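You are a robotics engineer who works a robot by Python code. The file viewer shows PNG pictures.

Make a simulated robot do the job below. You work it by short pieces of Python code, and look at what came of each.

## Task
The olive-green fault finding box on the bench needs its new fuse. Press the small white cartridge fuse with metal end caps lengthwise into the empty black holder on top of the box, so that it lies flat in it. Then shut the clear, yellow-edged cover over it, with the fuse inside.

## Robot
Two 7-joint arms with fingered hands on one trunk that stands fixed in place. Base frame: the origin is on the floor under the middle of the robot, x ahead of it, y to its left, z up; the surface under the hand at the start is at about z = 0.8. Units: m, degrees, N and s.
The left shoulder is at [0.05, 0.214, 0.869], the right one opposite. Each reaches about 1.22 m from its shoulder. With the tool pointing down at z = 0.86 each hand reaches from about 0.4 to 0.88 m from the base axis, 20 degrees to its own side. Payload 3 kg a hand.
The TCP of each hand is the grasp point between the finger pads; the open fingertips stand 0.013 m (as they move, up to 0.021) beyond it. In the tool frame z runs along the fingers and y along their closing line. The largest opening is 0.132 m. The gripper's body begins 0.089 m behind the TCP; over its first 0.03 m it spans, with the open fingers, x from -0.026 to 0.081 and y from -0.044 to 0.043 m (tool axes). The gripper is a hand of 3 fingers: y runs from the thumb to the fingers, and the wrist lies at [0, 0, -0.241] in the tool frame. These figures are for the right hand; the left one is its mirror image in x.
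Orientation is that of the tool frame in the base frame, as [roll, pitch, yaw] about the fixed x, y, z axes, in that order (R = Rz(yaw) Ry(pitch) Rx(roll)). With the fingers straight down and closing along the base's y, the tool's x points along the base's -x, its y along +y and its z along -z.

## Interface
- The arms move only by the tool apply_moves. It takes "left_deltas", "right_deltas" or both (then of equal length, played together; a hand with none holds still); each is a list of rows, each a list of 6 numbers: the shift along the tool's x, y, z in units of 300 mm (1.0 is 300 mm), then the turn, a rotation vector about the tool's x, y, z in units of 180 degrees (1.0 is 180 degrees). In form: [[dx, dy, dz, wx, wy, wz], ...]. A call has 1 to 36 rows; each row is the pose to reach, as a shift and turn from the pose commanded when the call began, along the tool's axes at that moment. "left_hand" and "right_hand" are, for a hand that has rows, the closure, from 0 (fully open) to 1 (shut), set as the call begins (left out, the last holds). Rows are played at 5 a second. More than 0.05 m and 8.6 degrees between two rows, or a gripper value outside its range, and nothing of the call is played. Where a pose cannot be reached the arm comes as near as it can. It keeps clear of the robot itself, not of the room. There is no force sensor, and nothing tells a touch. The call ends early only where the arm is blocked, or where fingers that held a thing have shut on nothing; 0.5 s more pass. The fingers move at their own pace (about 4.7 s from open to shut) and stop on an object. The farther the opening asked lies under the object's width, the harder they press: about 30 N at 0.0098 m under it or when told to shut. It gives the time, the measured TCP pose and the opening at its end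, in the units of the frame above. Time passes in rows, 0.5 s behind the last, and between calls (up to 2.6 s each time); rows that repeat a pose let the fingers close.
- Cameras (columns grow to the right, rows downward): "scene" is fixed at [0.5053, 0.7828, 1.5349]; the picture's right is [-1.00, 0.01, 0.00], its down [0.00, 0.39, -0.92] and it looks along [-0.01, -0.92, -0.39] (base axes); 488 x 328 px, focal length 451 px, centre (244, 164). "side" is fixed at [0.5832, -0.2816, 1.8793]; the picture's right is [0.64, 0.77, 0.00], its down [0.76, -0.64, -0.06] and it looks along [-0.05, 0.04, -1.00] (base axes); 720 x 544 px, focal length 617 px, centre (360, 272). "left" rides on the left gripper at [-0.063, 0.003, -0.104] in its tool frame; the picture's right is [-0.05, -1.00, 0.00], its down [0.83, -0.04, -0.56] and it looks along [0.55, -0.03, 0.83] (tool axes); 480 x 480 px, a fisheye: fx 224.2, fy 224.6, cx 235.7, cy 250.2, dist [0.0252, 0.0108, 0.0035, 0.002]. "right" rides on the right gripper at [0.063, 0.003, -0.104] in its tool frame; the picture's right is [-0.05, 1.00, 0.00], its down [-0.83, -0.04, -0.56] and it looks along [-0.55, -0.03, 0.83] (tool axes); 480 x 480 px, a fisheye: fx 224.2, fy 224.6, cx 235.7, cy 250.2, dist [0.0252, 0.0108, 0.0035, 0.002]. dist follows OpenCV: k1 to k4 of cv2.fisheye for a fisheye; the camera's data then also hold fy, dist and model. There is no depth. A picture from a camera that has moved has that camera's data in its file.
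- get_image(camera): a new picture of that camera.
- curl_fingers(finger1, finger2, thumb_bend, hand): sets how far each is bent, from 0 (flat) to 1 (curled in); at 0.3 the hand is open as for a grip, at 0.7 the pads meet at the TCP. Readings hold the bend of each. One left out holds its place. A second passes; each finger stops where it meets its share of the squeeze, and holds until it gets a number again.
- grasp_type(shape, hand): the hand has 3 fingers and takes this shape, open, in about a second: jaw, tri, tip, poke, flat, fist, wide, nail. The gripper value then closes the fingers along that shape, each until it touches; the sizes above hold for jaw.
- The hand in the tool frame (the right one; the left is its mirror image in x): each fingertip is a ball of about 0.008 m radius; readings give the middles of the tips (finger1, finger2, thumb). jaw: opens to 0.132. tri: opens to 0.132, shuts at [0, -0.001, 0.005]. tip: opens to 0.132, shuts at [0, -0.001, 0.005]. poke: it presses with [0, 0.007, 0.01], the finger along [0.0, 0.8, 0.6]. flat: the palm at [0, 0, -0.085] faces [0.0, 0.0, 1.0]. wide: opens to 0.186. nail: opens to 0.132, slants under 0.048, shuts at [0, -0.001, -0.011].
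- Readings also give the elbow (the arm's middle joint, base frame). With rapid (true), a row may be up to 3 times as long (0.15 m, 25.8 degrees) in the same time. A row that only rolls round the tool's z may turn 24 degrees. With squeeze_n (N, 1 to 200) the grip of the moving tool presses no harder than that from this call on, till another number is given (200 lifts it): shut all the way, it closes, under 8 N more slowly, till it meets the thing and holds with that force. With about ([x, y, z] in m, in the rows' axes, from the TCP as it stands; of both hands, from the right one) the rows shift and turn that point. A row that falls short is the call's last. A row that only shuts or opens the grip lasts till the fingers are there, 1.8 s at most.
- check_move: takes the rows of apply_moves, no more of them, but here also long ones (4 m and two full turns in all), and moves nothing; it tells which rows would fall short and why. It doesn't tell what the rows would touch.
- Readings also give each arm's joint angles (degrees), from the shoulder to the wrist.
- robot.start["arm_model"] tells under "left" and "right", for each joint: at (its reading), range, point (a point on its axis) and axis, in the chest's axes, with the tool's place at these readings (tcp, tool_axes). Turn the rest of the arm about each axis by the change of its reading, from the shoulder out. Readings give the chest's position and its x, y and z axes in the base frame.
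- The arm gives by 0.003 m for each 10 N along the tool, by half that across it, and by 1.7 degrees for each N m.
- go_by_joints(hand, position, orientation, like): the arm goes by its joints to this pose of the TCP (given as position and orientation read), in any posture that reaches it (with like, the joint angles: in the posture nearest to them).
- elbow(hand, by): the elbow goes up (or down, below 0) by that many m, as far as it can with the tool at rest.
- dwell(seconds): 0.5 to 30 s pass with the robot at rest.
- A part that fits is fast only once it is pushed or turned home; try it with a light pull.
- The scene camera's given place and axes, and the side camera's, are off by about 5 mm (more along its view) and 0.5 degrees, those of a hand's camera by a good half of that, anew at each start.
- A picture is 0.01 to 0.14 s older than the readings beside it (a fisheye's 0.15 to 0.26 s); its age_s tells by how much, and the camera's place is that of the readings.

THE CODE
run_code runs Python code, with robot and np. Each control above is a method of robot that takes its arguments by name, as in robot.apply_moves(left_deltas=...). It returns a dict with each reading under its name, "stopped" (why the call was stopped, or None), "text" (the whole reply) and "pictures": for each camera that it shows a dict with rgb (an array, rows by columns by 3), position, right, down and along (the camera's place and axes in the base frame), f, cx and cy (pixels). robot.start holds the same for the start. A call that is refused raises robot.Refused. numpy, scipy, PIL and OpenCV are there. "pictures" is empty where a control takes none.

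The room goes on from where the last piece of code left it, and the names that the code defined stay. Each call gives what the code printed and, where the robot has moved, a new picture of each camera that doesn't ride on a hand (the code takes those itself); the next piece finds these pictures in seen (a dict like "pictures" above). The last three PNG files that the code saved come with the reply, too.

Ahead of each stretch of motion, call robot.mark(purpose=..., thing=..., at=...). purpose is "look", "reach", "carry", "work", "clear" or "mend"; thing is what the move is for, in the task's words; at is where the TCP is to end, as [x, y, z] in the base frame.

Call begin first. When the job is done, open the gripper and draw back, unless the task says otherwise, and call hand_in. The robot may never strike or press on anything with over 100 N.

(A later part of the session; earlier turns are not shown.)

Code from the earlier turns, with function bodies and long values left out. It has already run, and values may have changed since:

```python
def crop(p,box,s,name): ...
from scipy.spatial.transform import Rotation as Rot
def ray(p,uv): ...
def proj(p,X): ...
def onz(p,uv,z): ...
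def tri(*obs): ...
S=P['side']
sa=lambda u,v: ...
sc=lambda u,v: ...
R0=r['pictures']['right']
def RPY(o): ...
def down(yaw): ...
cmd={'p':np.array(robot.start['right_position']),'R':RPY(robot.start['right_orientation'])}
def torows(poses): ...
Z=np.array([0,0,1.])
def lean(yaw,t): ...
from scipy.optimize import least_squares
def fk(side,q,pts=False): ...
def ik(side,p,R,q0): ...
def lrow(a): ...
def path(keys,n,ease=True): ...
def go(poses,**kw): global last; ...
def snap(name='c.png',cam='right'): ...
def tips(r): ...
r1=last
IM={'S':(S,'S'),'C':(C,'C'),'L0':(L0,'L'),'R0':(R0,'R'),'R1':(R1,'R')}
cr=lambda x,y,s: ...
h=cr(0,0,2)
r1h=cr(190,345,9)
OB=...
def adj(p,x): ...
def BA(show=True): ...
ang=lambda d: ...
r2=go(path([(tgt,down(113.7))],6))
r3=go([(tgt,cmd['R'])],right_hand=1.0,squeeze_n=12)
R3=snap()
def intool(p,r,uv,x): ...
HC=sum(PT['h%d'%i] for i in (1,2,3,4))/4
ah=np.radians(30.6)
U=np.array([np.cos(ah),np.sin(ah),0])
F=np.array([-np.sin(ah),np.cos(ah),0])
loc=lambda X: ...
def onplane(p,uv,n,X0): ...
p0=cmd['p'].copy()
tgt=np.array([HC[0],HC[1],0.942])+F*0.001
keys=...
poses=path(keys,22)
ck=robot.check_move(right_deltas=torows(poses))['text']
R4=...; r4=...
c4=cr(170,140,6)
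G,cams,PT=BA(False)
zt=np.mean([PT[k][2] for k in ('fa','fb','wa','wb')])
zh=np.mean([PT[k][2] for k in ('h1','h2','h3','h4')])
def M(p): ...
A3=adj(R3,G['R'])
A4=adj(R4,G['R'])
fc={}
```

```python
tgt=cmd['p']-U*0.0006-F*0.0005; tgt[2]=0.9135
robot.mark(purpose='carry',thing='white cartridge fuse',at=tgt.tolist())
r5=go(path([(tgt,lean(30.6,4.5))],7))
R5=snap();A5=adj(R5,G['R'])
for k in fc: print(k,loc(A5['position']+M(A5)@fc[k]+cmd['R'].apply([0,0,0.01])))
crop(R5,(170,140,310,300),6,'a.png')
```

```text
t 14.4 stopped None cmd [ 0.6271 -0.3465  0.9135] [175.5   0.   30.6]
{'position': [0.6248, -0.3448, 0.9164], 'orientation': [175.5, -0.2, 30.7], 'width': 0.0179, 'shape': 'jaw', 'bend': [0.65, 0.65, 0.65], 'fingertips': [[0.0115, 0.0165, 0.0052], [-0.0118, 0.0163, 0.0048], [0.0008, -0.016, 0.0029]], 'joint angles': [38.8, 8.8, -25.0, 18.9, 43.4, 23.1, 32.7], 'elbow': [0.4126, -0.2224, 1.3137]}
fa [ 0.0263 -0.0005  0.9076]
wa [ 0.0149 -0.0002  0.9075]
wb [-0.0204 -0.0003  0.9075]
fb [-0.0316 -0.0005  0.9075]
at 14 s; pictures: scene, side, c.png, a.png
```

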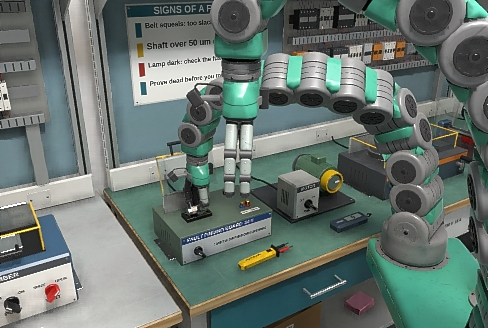

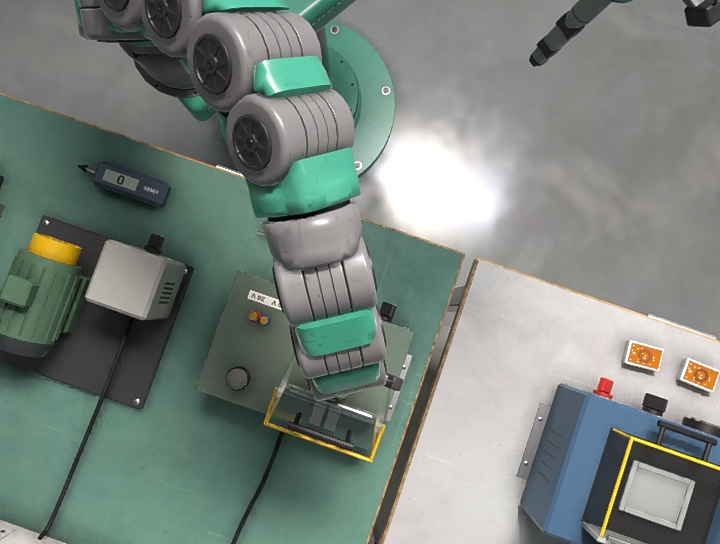

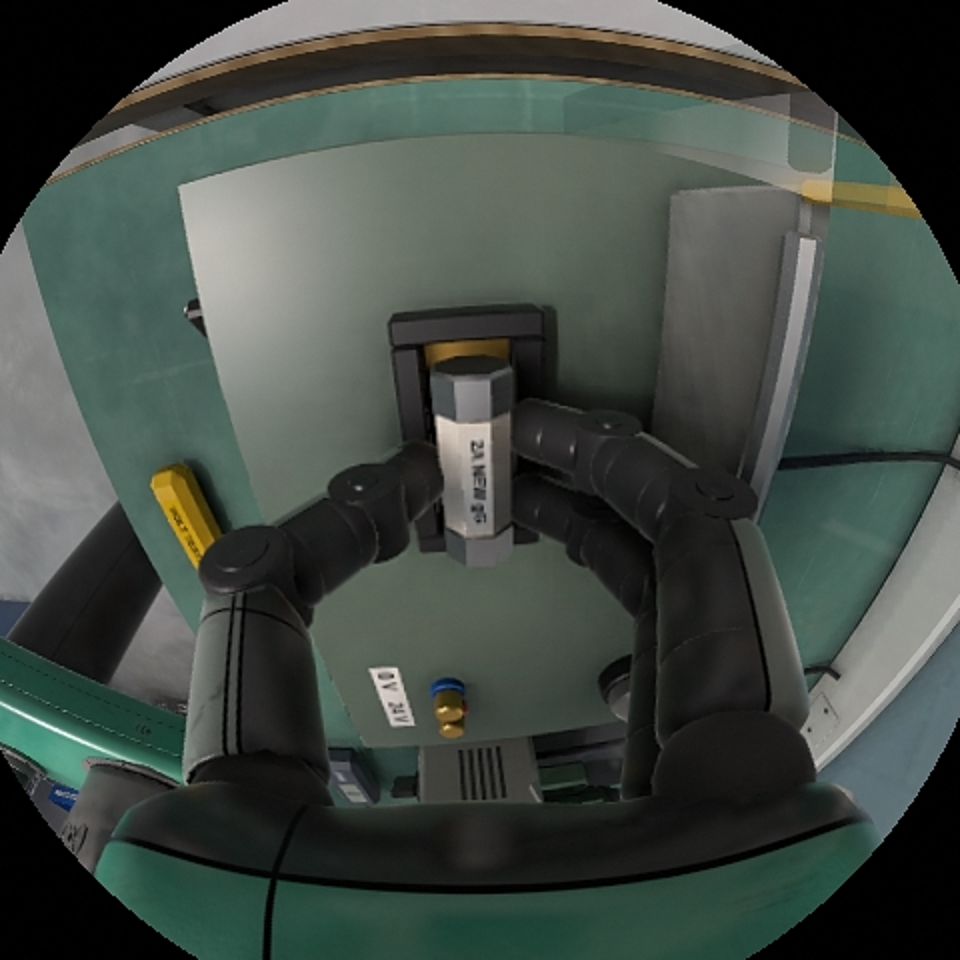

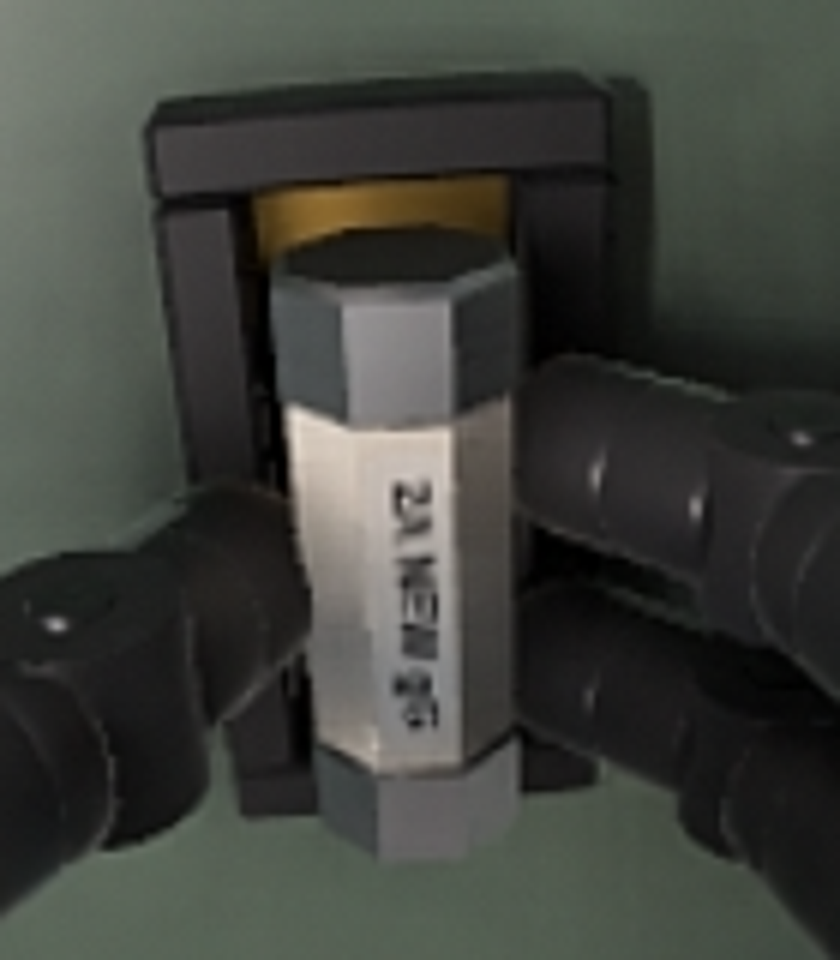

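```python
print(r5['text'])
g=robot.get_image(camera='right'); print({k:v for k,v in g.items() if k!='pictures'})
R5b=g['pictures']['right']
for p in (R4,R5,R5b): print({a:b for a,b in p.items() if a in('position','right','down','along','age_s')})
for nm,uv in {'h1':(144,126),'h4':(614,92),'h2':(240,817),'h3':(600,786),'inner near':(380,179),'inner front':(230,212),'inner front2':(290,765),'inner back':(528,185),'far inner':(295,768)}.items(): print(nm,loc(onz(A5,c4(*uv),zh)))
crop(R5b,(170,140,310,300),6,'a.png')
crop(seen['scene'],(150,120,240,235),8,'b.png')
```

```text
time: 14.4
left_position: [0.5032, 0.1151, 1.244]
left_orientation: [-180.0, 0.0, 174.9]
left_width: 0.1319
left_shape: jaw
left_bend: [0.3, 0.3, 0.3]
left_fingertips: [[-0.0123, 0.0738, 0.0042], [0.0123, 0.0733, 0.0052], [0.0002, -0.0753, 0.0035]]
left_joint angles: [-16.3, 4.8, 1.9, 12.2, -4.0, 38.9, 98.5]
left_elbow: [0.2648, 0.1719, 1.4975]
right_position: [0.6248, -0.3448, 0.9164]
right_orientation: [175.5, -0.2, 30.7]
right_width: 0.0179
right_shape: jaw
right_bend: [0.65, 0.65, 0.65]
right_fingertips: [[0.0115, 0.0165, 0.0052], [-0.0118, 0.0163, 0.0048], [0.0008, -0.016, 0.0029]]
right_joint angles: [38.8, 8.8, -25.0, 18.9, 43.4, 23.1, 32.7]
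right_elbow: [0.4126, -0.2224, 1.3137]
right joints allow a turn about the tool's z of: [140.0, -220.0]
chest position: [-0.0005, 0.0003, 0.9543]
chest axes: [[1.0, 0.0, 0.0001], [0.0, 1.0, -0.0001], [-0.0001, 0.0001, 1.0]]
{'stopped': None, 'text': 'taken', 'taken': ''}
{'position': array([ 0.6798, -0.3082,  1.0444]), 'right': array([ 0.4653, -0.8808,  0.0873]), 'down': array([-0.7586, -0.346 ,  0.5521]), 'along': array([-0.4561, -0.3231, -0.8292]), 'age_s': 0.201}
{'position': array([ 0.6769, -0.3115,  1.0192]), 'right': array([ 0.463 , -0.8831,  0.0765]), 'down': array([-0.76 , -0.351,  0.547]), 'along': array([-0.4562, -0.3114, -0.8337]), 'age_s': 0.19}
{'position': array([ 0.6769, -0.3115,  1.0192]), 'right': array([ 0.463 , -0.8831,  0.0765]), 'down': array([-0.76 , -0.351,  0.547]), 'along': array([-0.4562, -0.3114, -0.8337]), 'age_s': 0.19}
h1 [0.0379 0.02   0.8991]
h4 [ 0.0382 -0.0215  0.8991]
h2 [-0.0395  0.0197  0.8991]
h3 [-0.0396 -0.0221  0.8991]
inner near [ 0.0312 -0.0004  0.8991]
inner front [0.0293 0.0132 0.8991]
inner front2 [-0.0326  0.0132  0.8991]
inner back [ 0.0299 -0.0136  0.8991]
far inner [-0.0331  0.0127  0.8991]
at 14 s; pictures: a.png, b.png
```

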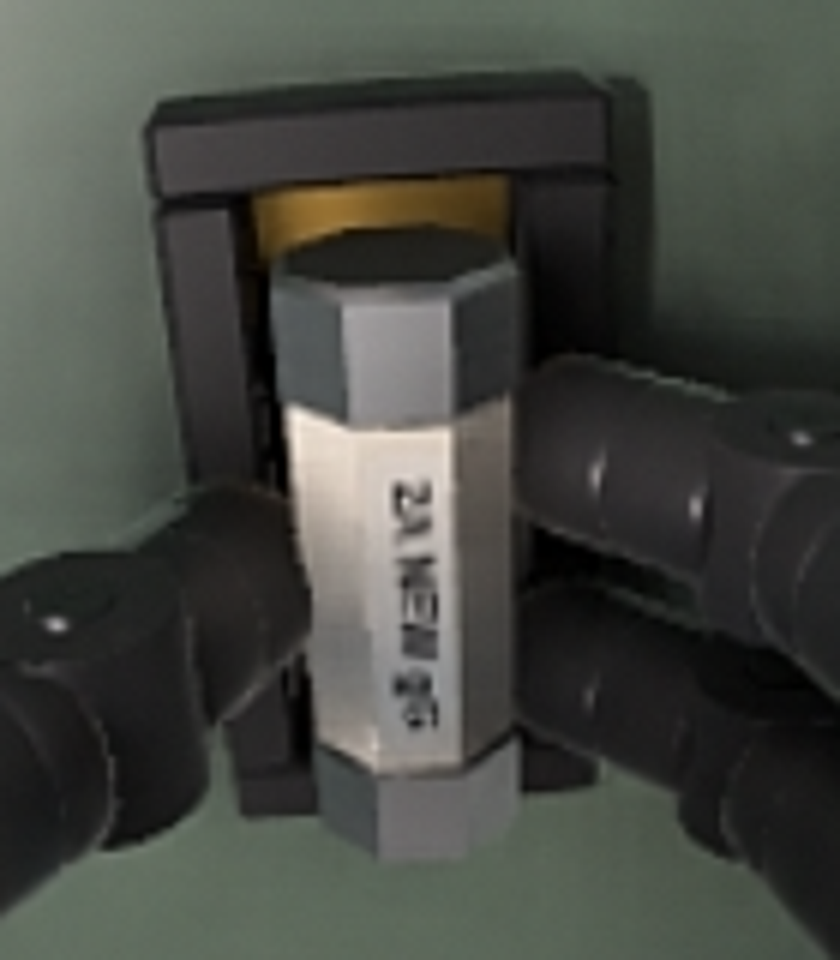

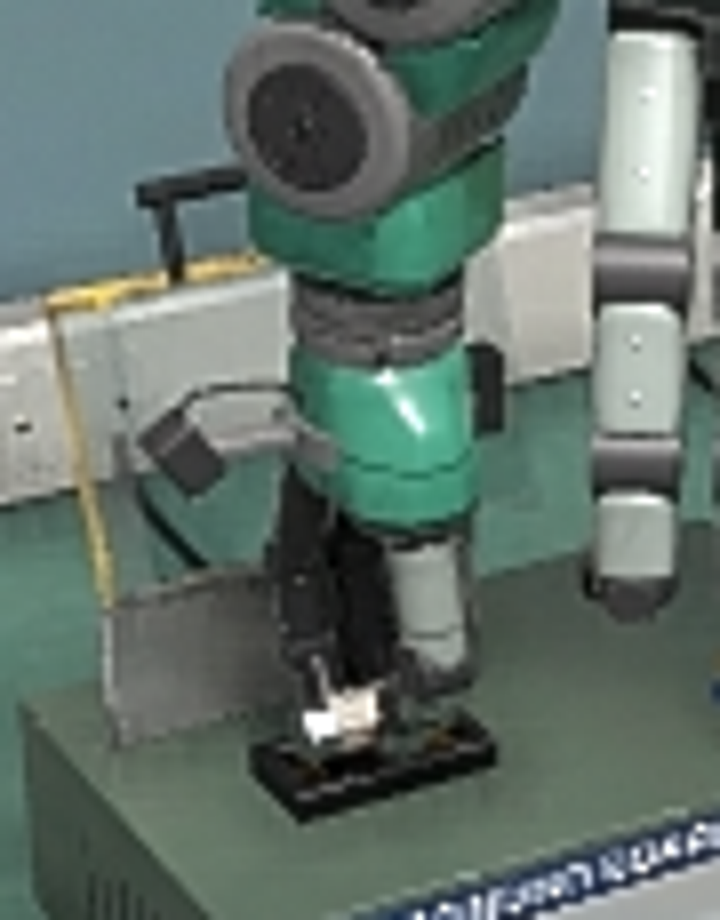

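```python
def fitshift(A,obs):
    def res(x):
        q=dict(A);q['position']=A['position']+x
        return np.concatenate([proj(q,X)-uv for X,uv in obs])
    s=least_squares(res,np.zeros(3),x_scale=1e-3); q=dict(A);q['position']=A['position']+s.x
    return q,s.x,np.abs(s.fun).max()
for A,o in ((A4,{'h1':(166,98),'h4':(560,64),'h2':(243,705)}),(A5,{'h1':(144,126),'h4':(614,92),'h2':(240,817),'h3':(600,786)})):
    q,dx,e=fitshift(A,[(PT[k],c4(*uv)) for k,uv in o.items()]); print(dx,e)
    for k in ('fa','fb'): print(k,loc(q['position']+M(q)@fc[k]+cmd['R'].apply([0,0,0.01])))
for r in (r1,r2,r3,r4,r5):
    print(fk('right',r['right_joint angles'])[0],r['right_position'])
```

```text
[-0.0001  0.0001  0.0009] 0.2792011403904837
fa [ 0.0298 -0.0002  0.934 ]
fb [-0.0282 -0.0003  0.9343]
[0.0014 0.0011 0.0016] 1.01726712120103
fa [ 0.0281 -0.0003  0.9092]
fb [-0.0299 -0.0002  0.9091]
[ 0.4603 -0.1861  0.9128] [0.5645, -0.2112, 0.8841]
[ 0.4421 -0.1728  0.862 ] [0.5645, -0.2074, 0.8146]
[ 0.445  -0.1734  0.8622] [0.5644, -0.2073, 0.8145]
[ 0.5471 -0.3424  0.9224] [0.6271, -0.346, 0.9411]
[ 0.5408 -0.3348  0.9036] [0.6248, -0.3448, 0.9164]
at 14 s; pictures: none, as the robot has not moved
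```

```python
tgt=cmd['p']+U*0.0008; tgt[2]=0.9158
robot.mark(purpose='carry',thing='white cartridge fuse',at=tgt.tolist())
r6=go([(tgt,cmd['R'])]*3,right_hand=0.78)
R6=snap();A6=adj(R6,G['R'])
crop(R6,(170,140,310,300),6,'a.png')
```

```text
t 15.5 stopped None cmd [ 0.6277 -0.3461  0.9158] [175.5   0.   30.6]
{'position': [0.6277, -0.3469, 0.9146], 'orientation': [175.4, -0.1, 30.7], 'width': 0.0277, 'shape': 'jaw', 'bend': [0.62, 0.62, 0.62], 'fingertips': [[0.0118, 0.0209, 0.005], [-0.0123, 0.0209, 0.0047], [0.0, -0.0183, 0.0027]], 'joint angles': [38.8, 8.9, -25.0, 18.9, 43.2, 23.1, 32.8], 'elbow': [0.416, -0.2227, 1.3133]}
at 15 s; pictures: scene, side, c.png, a.png
```

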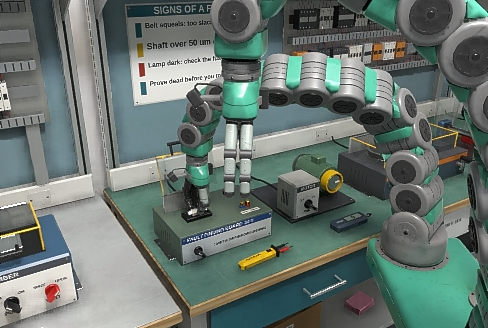

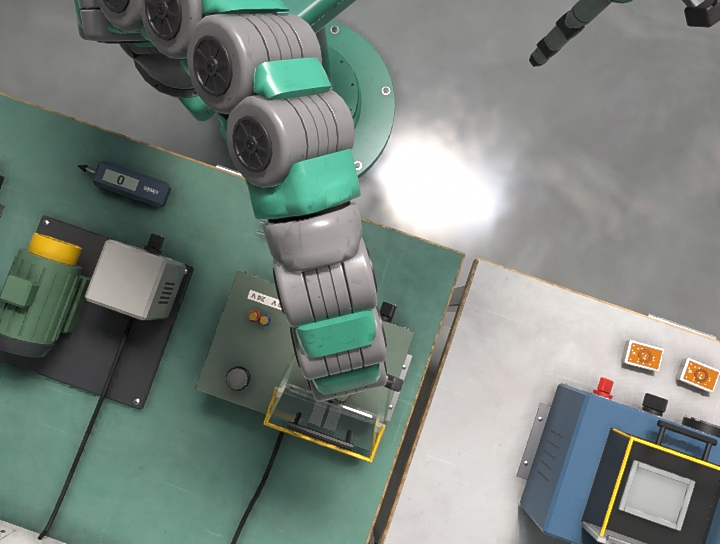

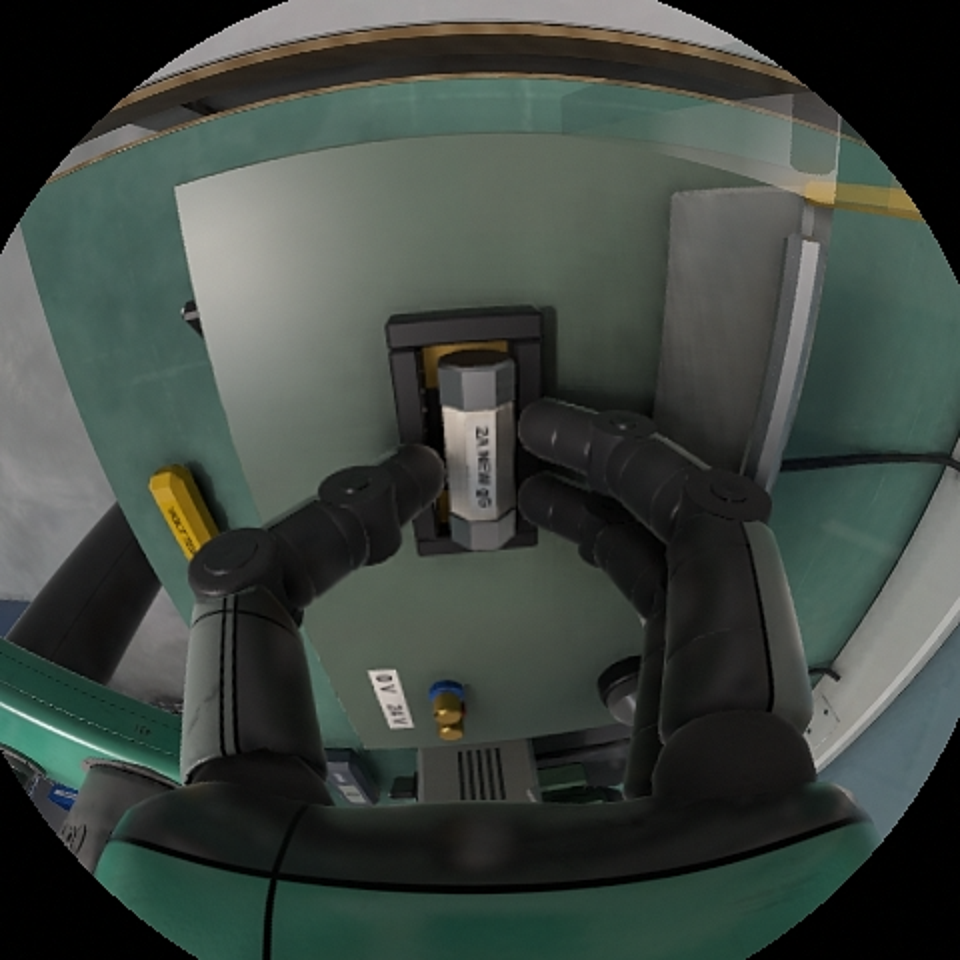

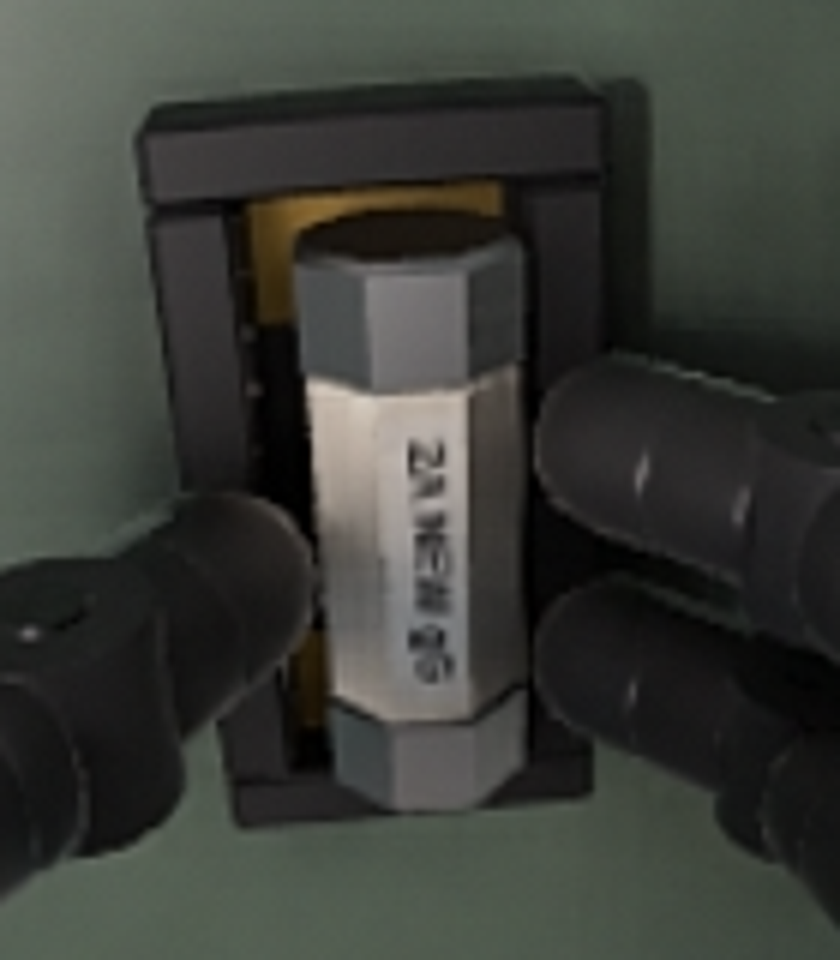

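```python
def fusefit(A,uvs):
    best=None
    for z in np.arange(0.9,0.93,0.0002):
        X=[onz(A,uv,z) for uv in uvs]; e=abs(np.linalg.norm(X[0]-X[3])+np.linalg.norm(X[1]-X[2])-0.058-0.0353)
        if best is None or e<best[0]: best=(e,X)
    return best[1]
X=fusefit(A6,[c4(*uv) for uv in [(414,266),(420,393),(430,721),(435,810)]])
for x in X: print(loc(x))
FT=np.mean(X,0)
for nm,uv in {'h1':(135,132),'h4':(606,98),'h2':(236,828),'h3':(594,795)}.items(): print(nm,loc(onz(A6,c4(*uv),zh)),loc(onz(A6,c4(*uv),zh-.0015)))
print([loc(t) for t in tips(r6)],loc(cmd['p']))
```

```text
[ 0.0273 -0.0029  0.9098]
[ 0.0158 -0.003   0.9098]
[-0.0192 -0.0026  0.9098]
[-0.0309 -0.0027  0.9098]
h1 [0.0387 0.0201 0.8991] [0.0384 0.0203 0.8976]
h4 [ 0.0389 -0.0216  0.8991] [ 0.0387 -0.0219  0.8976]
h2 [-0.0401  0.0196  0.8991] [-0.0413  0.0198  0.8976]
h3 [-0.0399 -0.0222  0.8991] [-0.0411 -0.0226  0.8976]
[array([ 0.0116, -0.0213,  0.9113]), array([-0.0125, -0.0214,  0.9116]), array([-0.0003,  0.0179,  0.9104])] [0.0002 0.0005 0.9158]
at 15 s; pictures: none, as the robot has not moved
```

```python
W=lambda u,f,z:np.array([HC[0],HC[1],z])+U*u+F*f
top=W(-0.0005,-0.0015,0.934); low=W(-0.0005,-0.002,0.9165)
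robot.mark(purpose='work',thing='white cartridge fuse',at=low.tolist())
go(path([(top,lean(30.6,4.5))],3))
poses=[(top-Z*0.0008*i,cmd['R']) for i in range(1,6)]
poses+=[(poses[-1][0]+(low-poses[-1][0])*s,cmd['R']) for s in (0.2,0.42,0.64,0.85,1,1)]
r7=go(poses,right_hand=1.0,squeeze_n=30)
R7=snap();A7=adj(R7,G['R'])
crop(R7,(170,140,310,300),6,'a.png')
print(R6['position'],R7['position'])
```

```text
t 16.5 stopped None cmd [ 0.6282 -0.3482  0.934 ] [175.5   0.   30.6]
{'position': [0.628, -0.3486, 0.9322], 'orientation': [175.4, 0.0, 30.7], 'width': 0.0299, 'shape': 'jaw', 'bend': [0.61, 0.61, 0.61], 'fingertips': [[0.0112, 0.0218, 0.0044], [-0.0116, 0.0219, 0.0048], [0.0001, -0.0235, 0.0044]], 'joint angles': [39.6, 8.6, -24.7, 18.3, 42.4, 23.9, 33.4], 'elbow': [0.4134, -0.2285, 1.3208]}
t 20.1 stopped None cmd [ 0.6284 -0.3486  0.9165] [175.5   0.   30.6]
{'position': [0.6282, -0.3476, 0.9265], 'orientation': [175.5, 0.0, 30.8], 'width': 0.0001, 'shape': 'jaw', 'bend': [0.73, 0.72, 0.7], 'fingertips': [[0.012, 0.0019, 0.0027], [-0.0123, 0.0027, 0.0031], [0.0004, -0.0049, 0.0037]], 'joint angles': [39.3, 8.8, -24.7, 18.4, 42.2, 23.7, 33.5], 'elbow': [0.4162, -0.226, 1.3182]}
[ 0.6785 -0.3111  1.0192] [ 0.6804 -0.3124  1.029 ]
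at 20 s; pictures: scene, side, c.png, a.png
```

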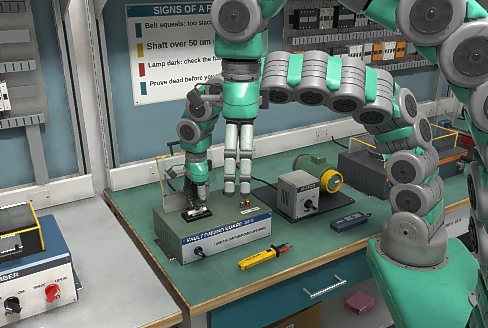

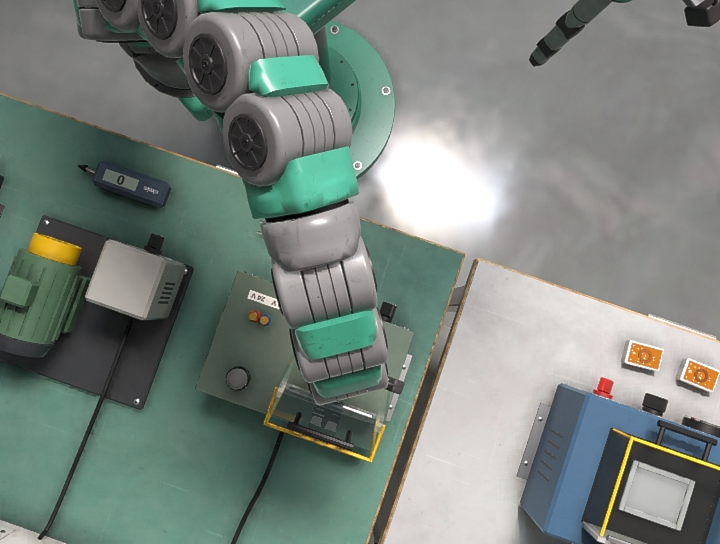

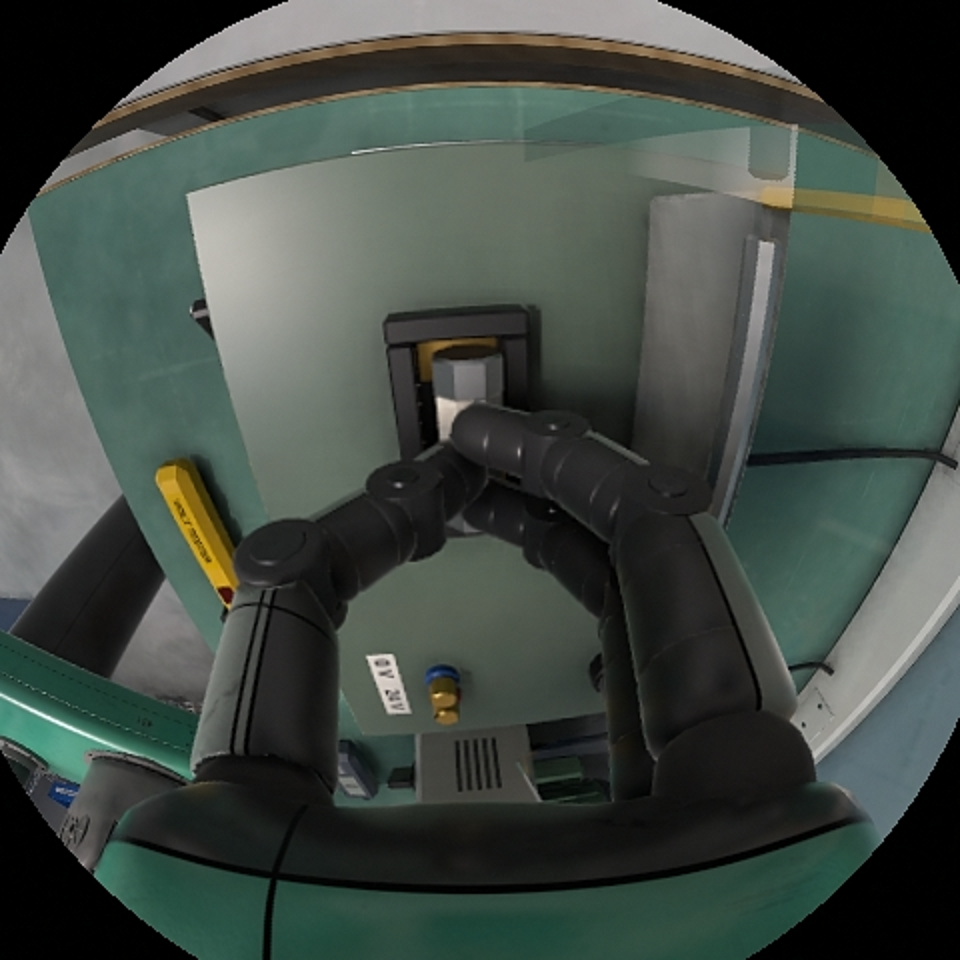

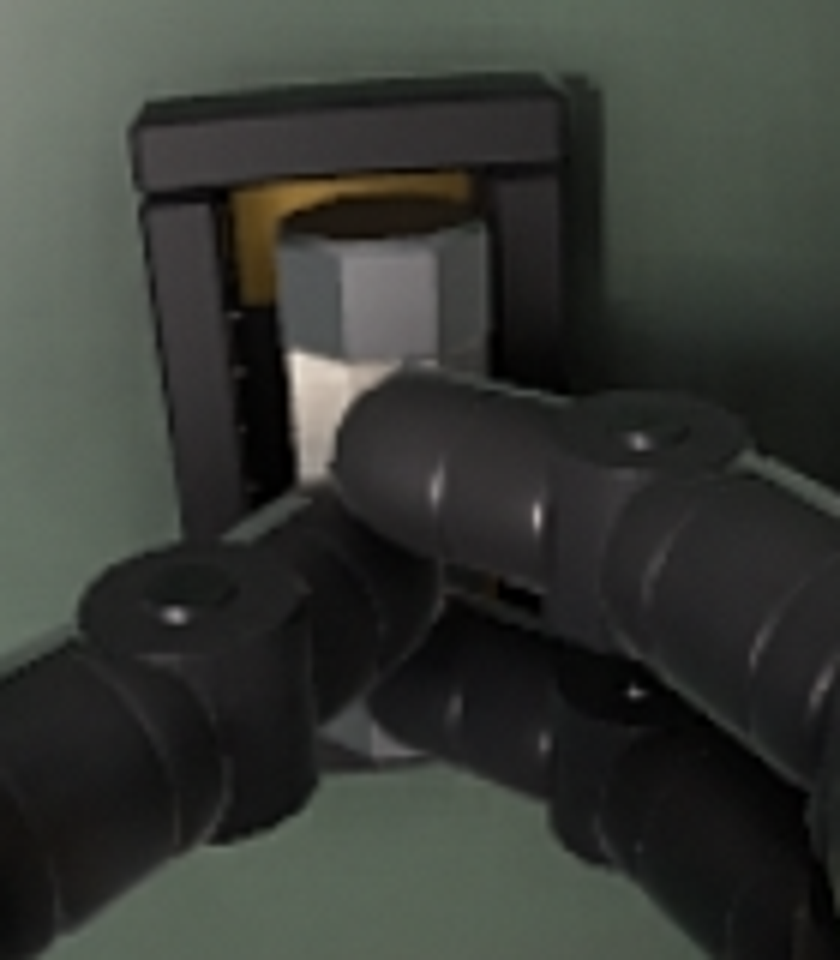

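```python
g0=W(-0.0005,-0.0022,0.917)
robot.mark(purpose='work',thing='white cartridge fuse',at=(g0+Z*0.003).tolist())
go(path([(W(-0.0005,-0.002,0.930),lean(30.6,4))],3))
p=cmd['p'].copy()
go([(p+(g0-p)*s,lean(30.6,4-s)) for s in (0.02,0.06,0.1,0.2,0.4,0.75,1)],right_hand=0.79)
r8=go([(g0,cmd['R'])],right_hand=1.0,squeeze_n=4)
R8=snap();crop(R8,(170,140,310,300),6,'a.png')
```

```text
t 21.2 stopped None cmd [ 0.6284 -0.3486  0.93  ] [176.    0.   30.6]
{'position': [0.6296, -0.349, 0.9293], 'orientation': [176.2, -0.1, 30.8], 'width': 0.0001, 'shape': 'jaw', 'bend': [0.72, 0.72, 0.7], 'fingertips': [[0.0119, 0.0033, 0.0048], [-0.0121, 0.0026, 0.0051], [0.0004, -0.0041, 0.0041]], 'joint angles': [39.7, 8.9, -24.3, 18.2, 41.8, 24.0, 33.5], 'elbow': [0.4146, -0.2314, 1.3209]}
t 23.5 stopped None cmd [ 0.6285 -0.3488  0.917 ] [177.    0.   30.6]
{'position': [0.6287, -0.3484, 0.9168], 'orientation': [176.8, 0.2, 30.6], 'width': 0.0274, 'shape': 'jaw', 'bend': [0.62, 0.62, 0.62], 'fingertips': [[0.013, 0.022, 0.0048], [-0.0122, 0.0207, 0.0051], [-0.0003, -0.0231, 0.0036]], 'joint angles': [39.4, 9.3, -24.3, 18.3, 41.8, 23.7, 33.4], 'elbow': [0.4166, -0.2346, 1.312]}
t 25.1 stopped None cmd [ 0.6285 -0.3488  0.917 ] [177.    0.   30.6]
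{'position': [0.6287, -0.3484, 0.9172], 'orientation': [176.9, 0.1, 30.8], 'width': 0.0162, 'shape': 'jaw', 'bend': [0.68, 0.68, 0.62], 'fingertips': [[0.0125, 0.0107, 0.0053], [-0.0118, 0.0112, 0.0045], [-0.0002, -0.0217, 0.0044]], 'joint angles': [39.4, 9.3, -24.3, 18.3, 41.8, 23.7, 33.4], 'elbow': [0.4166, -0.2346, 1.312]}
at 25 s; pictures: scene, side, c.png, a.png
```

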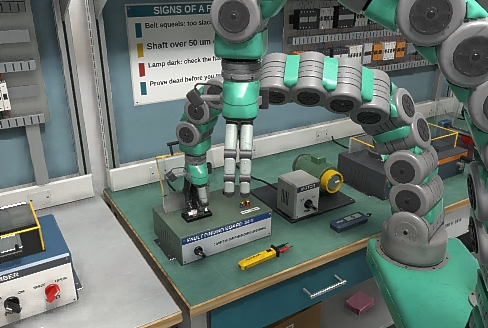

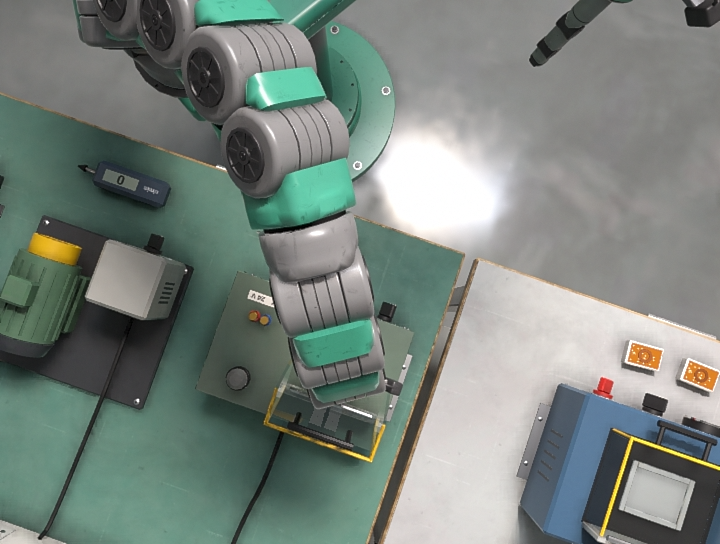

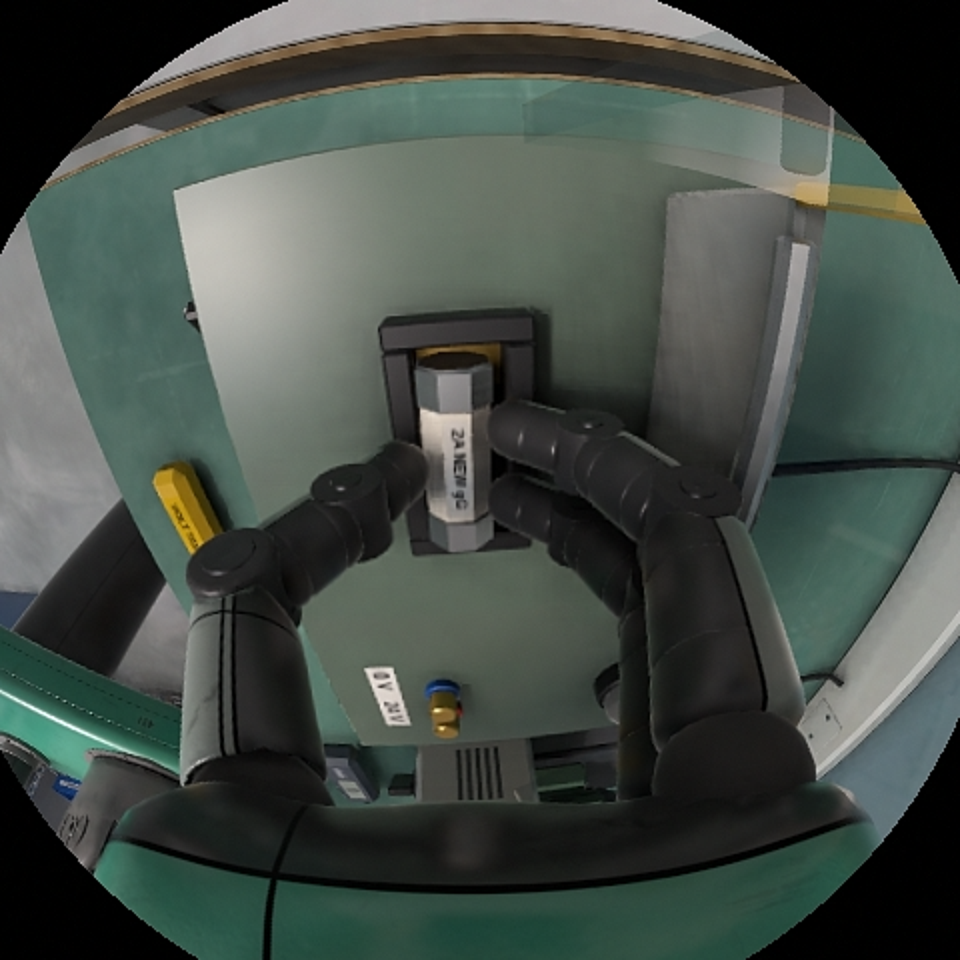

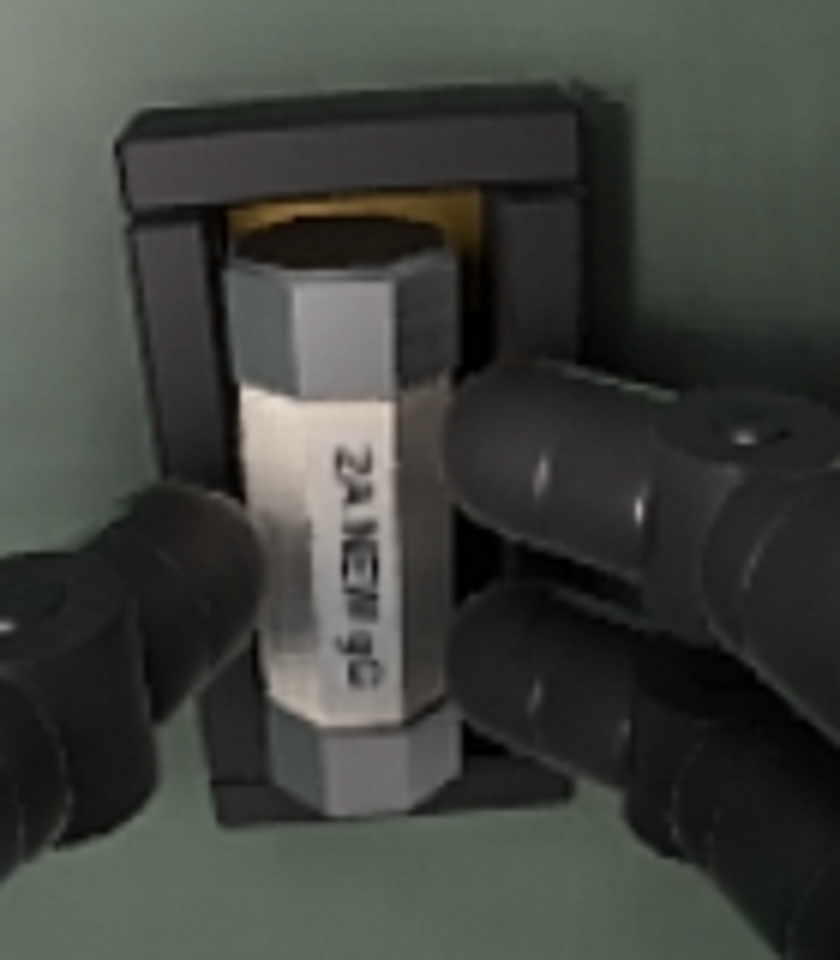

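```python
r9=go([(g0+Z*0.0015,cmd['R']),(g0+Z*0.0035,cmd['R'])])
R9=snap();crop(R9,(170,140,310,300),6,'a.png')
print(R8['position'],R9['position'])
```

```text
t 26.0 stopped None cmd [ 0.6285 -0.3488  0.9205] [177.    0.   30.6]
{'position': [0.6285, -0.3487, 0.9205], 'orientation': [176.8, 0.0, 30.8], 'width': 0.0141, 'shape': 'jaw', 'bend': [0.7, 0.7, 0.64], 'fingertips': [[0.0121, 0.0091, 0.0042], [-0.0121, 0.0089, 0.0048], [0.0, -0.0171, 0.0032]], 'joint angles': [39.4, 9.2, -24.2, 18.3, 41.6, 23.8, 33.3], 'elbow': [0.4216, -0.2335, 1.3126]}
[ 0.6823 -0.3145  1.0197] [ 0.6797 -0.3144  1.0235]
at 26 s; pictures: scene, side, c.png, a.png
```

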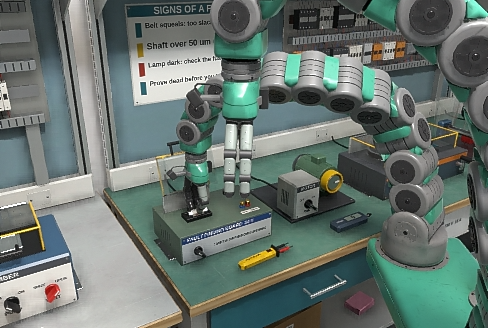

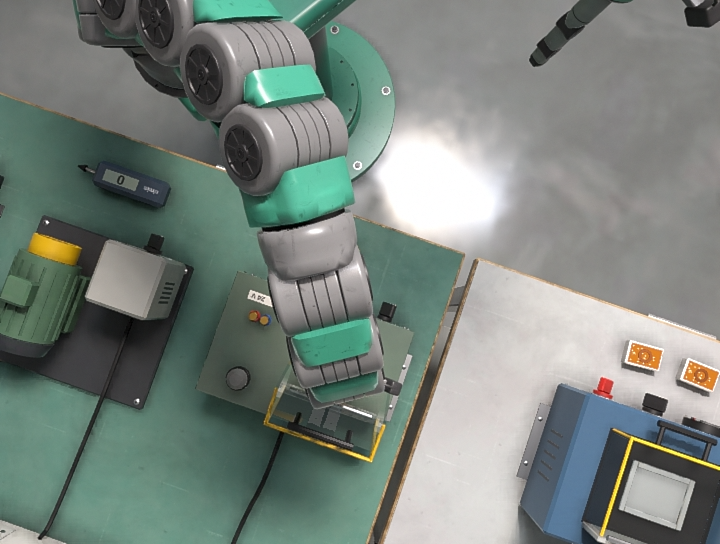

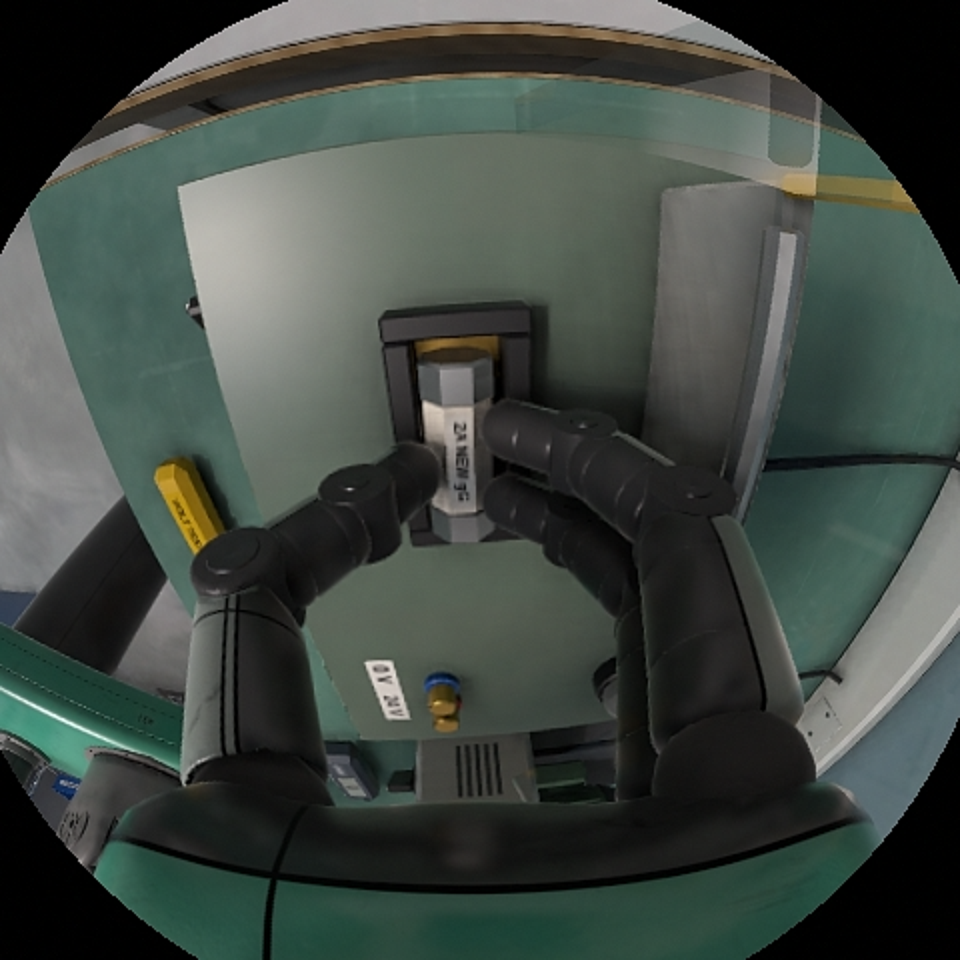

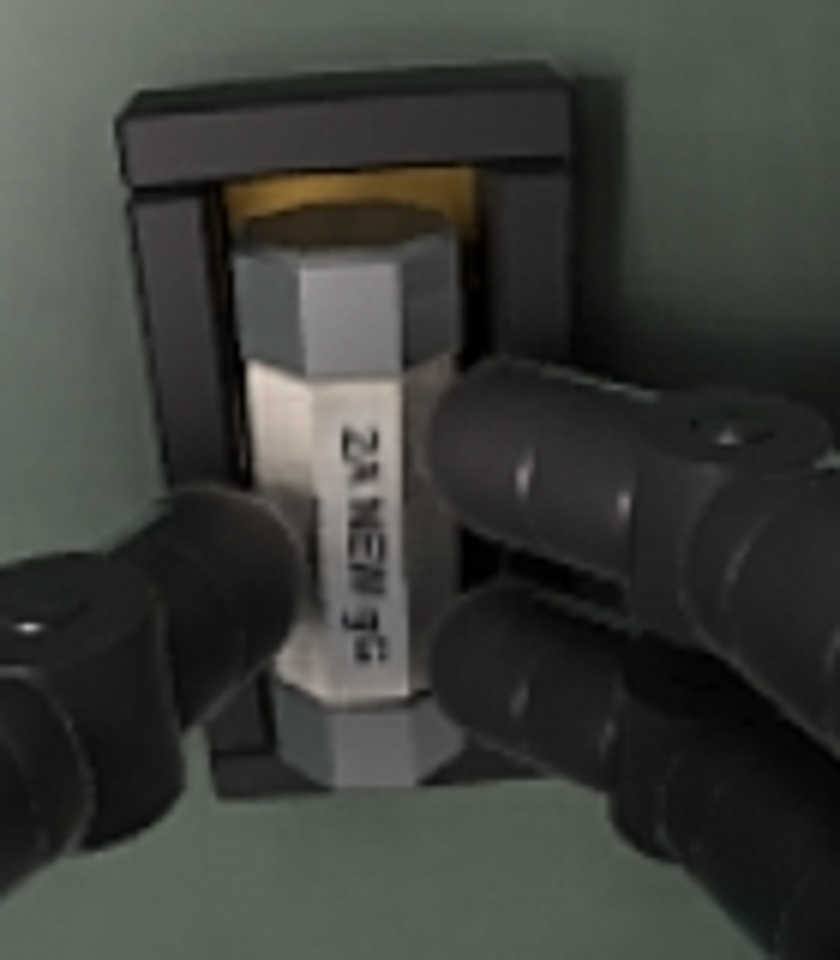

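```python
H=W(0,-0.060,0.950);B=W(0,-0.079,1.094)
def arc(a,B_=None): return H+Rot.from_rotvec(-U*np.radians(a)).apply((B if B_ is None else B_)-H)
for t0,t1 in ((5,70),(10,70),(10,60),(15,70)):
    pre=B+lean(30.6,t0).apply([0,0,-0.032])
    keys=[(W(0,0.005,0.96),lean(30.6,6)),(W(0,0.018,1.05),lean(30.6,t0)),(W(0,-0.02,1.125),lean(30.6,t0)),(pre,lean(30.6,t0))]
    poses=path(keys,14)+[(arc(109*s),lean(30.6,t0+(t1-t0)*s)) for s in np.linspace(0,1,14)]
    print(t0,t1,robot.check_move(right_deltas=torows(poses))['text'])
```

```text
5 70 every row is in reach
right fingertips at the last pose, as now bent (base frame): [[0.6, -0.275, 0.928], [0.579, -0.287, 0.928], [0.584, -0.273, 0.903]]
10 70 every row is in reach
right fingertips at the last pose, as now bent (base frame): [[0.6, -0.275, 0.928], [0.579, -0.287, 0.928], [0.584, -0.273, 0.903]]
10 60 every row is in reach
right fingertips at the last pose, as now bent (base frame): [[0.6, -0.276, 0.926], [0.58, -0.288, 0.926], [0.583, -0.27, 0.904]]
15 70 every row is in reach
right fingertips at the last pose, as now bent (base frame): [[0.6, -0.275, 0.928], [0.579, -0.287, 0.928], [0.584, -0.273, 0.903]]
at 26 s; pictures: scene, side
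```

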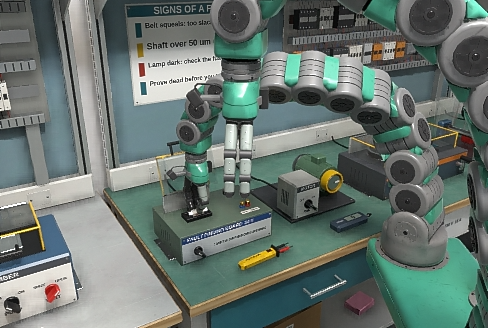

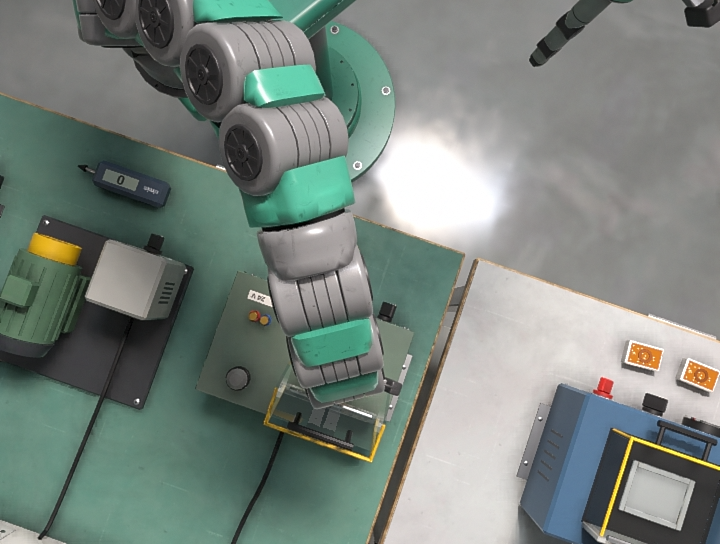

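```python
t0=6
pre=B+lean(30.6,t0).apply([0,0,-0.038])
keys=[(W(0,-0.001,0.94),lean(30.6,4)),(W(0,0.024,1.0),lean(30.6,t0)),(W(0,0.022,1.07),lean(30.6,t0)),(W(0,-0.02,1.13),lean(30.6,t0)),(pre,lean(30.6,t0))]
poses=[(cmd['p'],cmd['R'])]+path(keys,16)
ck=robot.check_move(right_deltas=torows(poses))['text'];print(ck)
if 'every row' in ck:
    robot.mark(purpose='reach',thing='clear, yellow-edged cover',at=pre.tolist())
    r10=go(poses,right_hand=0.74,squeeze_n=10)
    R10=snap();crop(R10,(160,80,340,300),5,'a.png')
```

```text
every row is in reach
right fingertips at the last pose, as now bent (base frame): [[0.681, -0.413, 1.128], [0.661, -0.425, 1.128], [0.658, -0.396, 1.126]]
t 30.7 stopped None cmd [ 0.666  -0.4112  1.1318] [174.    0.   30.6]
{'position': [0.6649, -0.4099, 1.1313], 'orientation': [174.0, 0.1, 30.7], 'width': 0.0333, 'shape': 'jaw', 'bend': [0.6, 0.6, 0.6], 'fingertips': [[0.0121, 0.0251, 0.005], [-0.0111, 0.0252, 0.0047], [0.0002, -0.0254, 0.0036]], 'joint angles': [47.7, 12.9, -16.9, 4.5, 23.9, 37.0, 45.5], 'elbow': [0.4097, -0.3263, 1.382]}
at 31 s; pictures: scene, side, c.png, a.png
```

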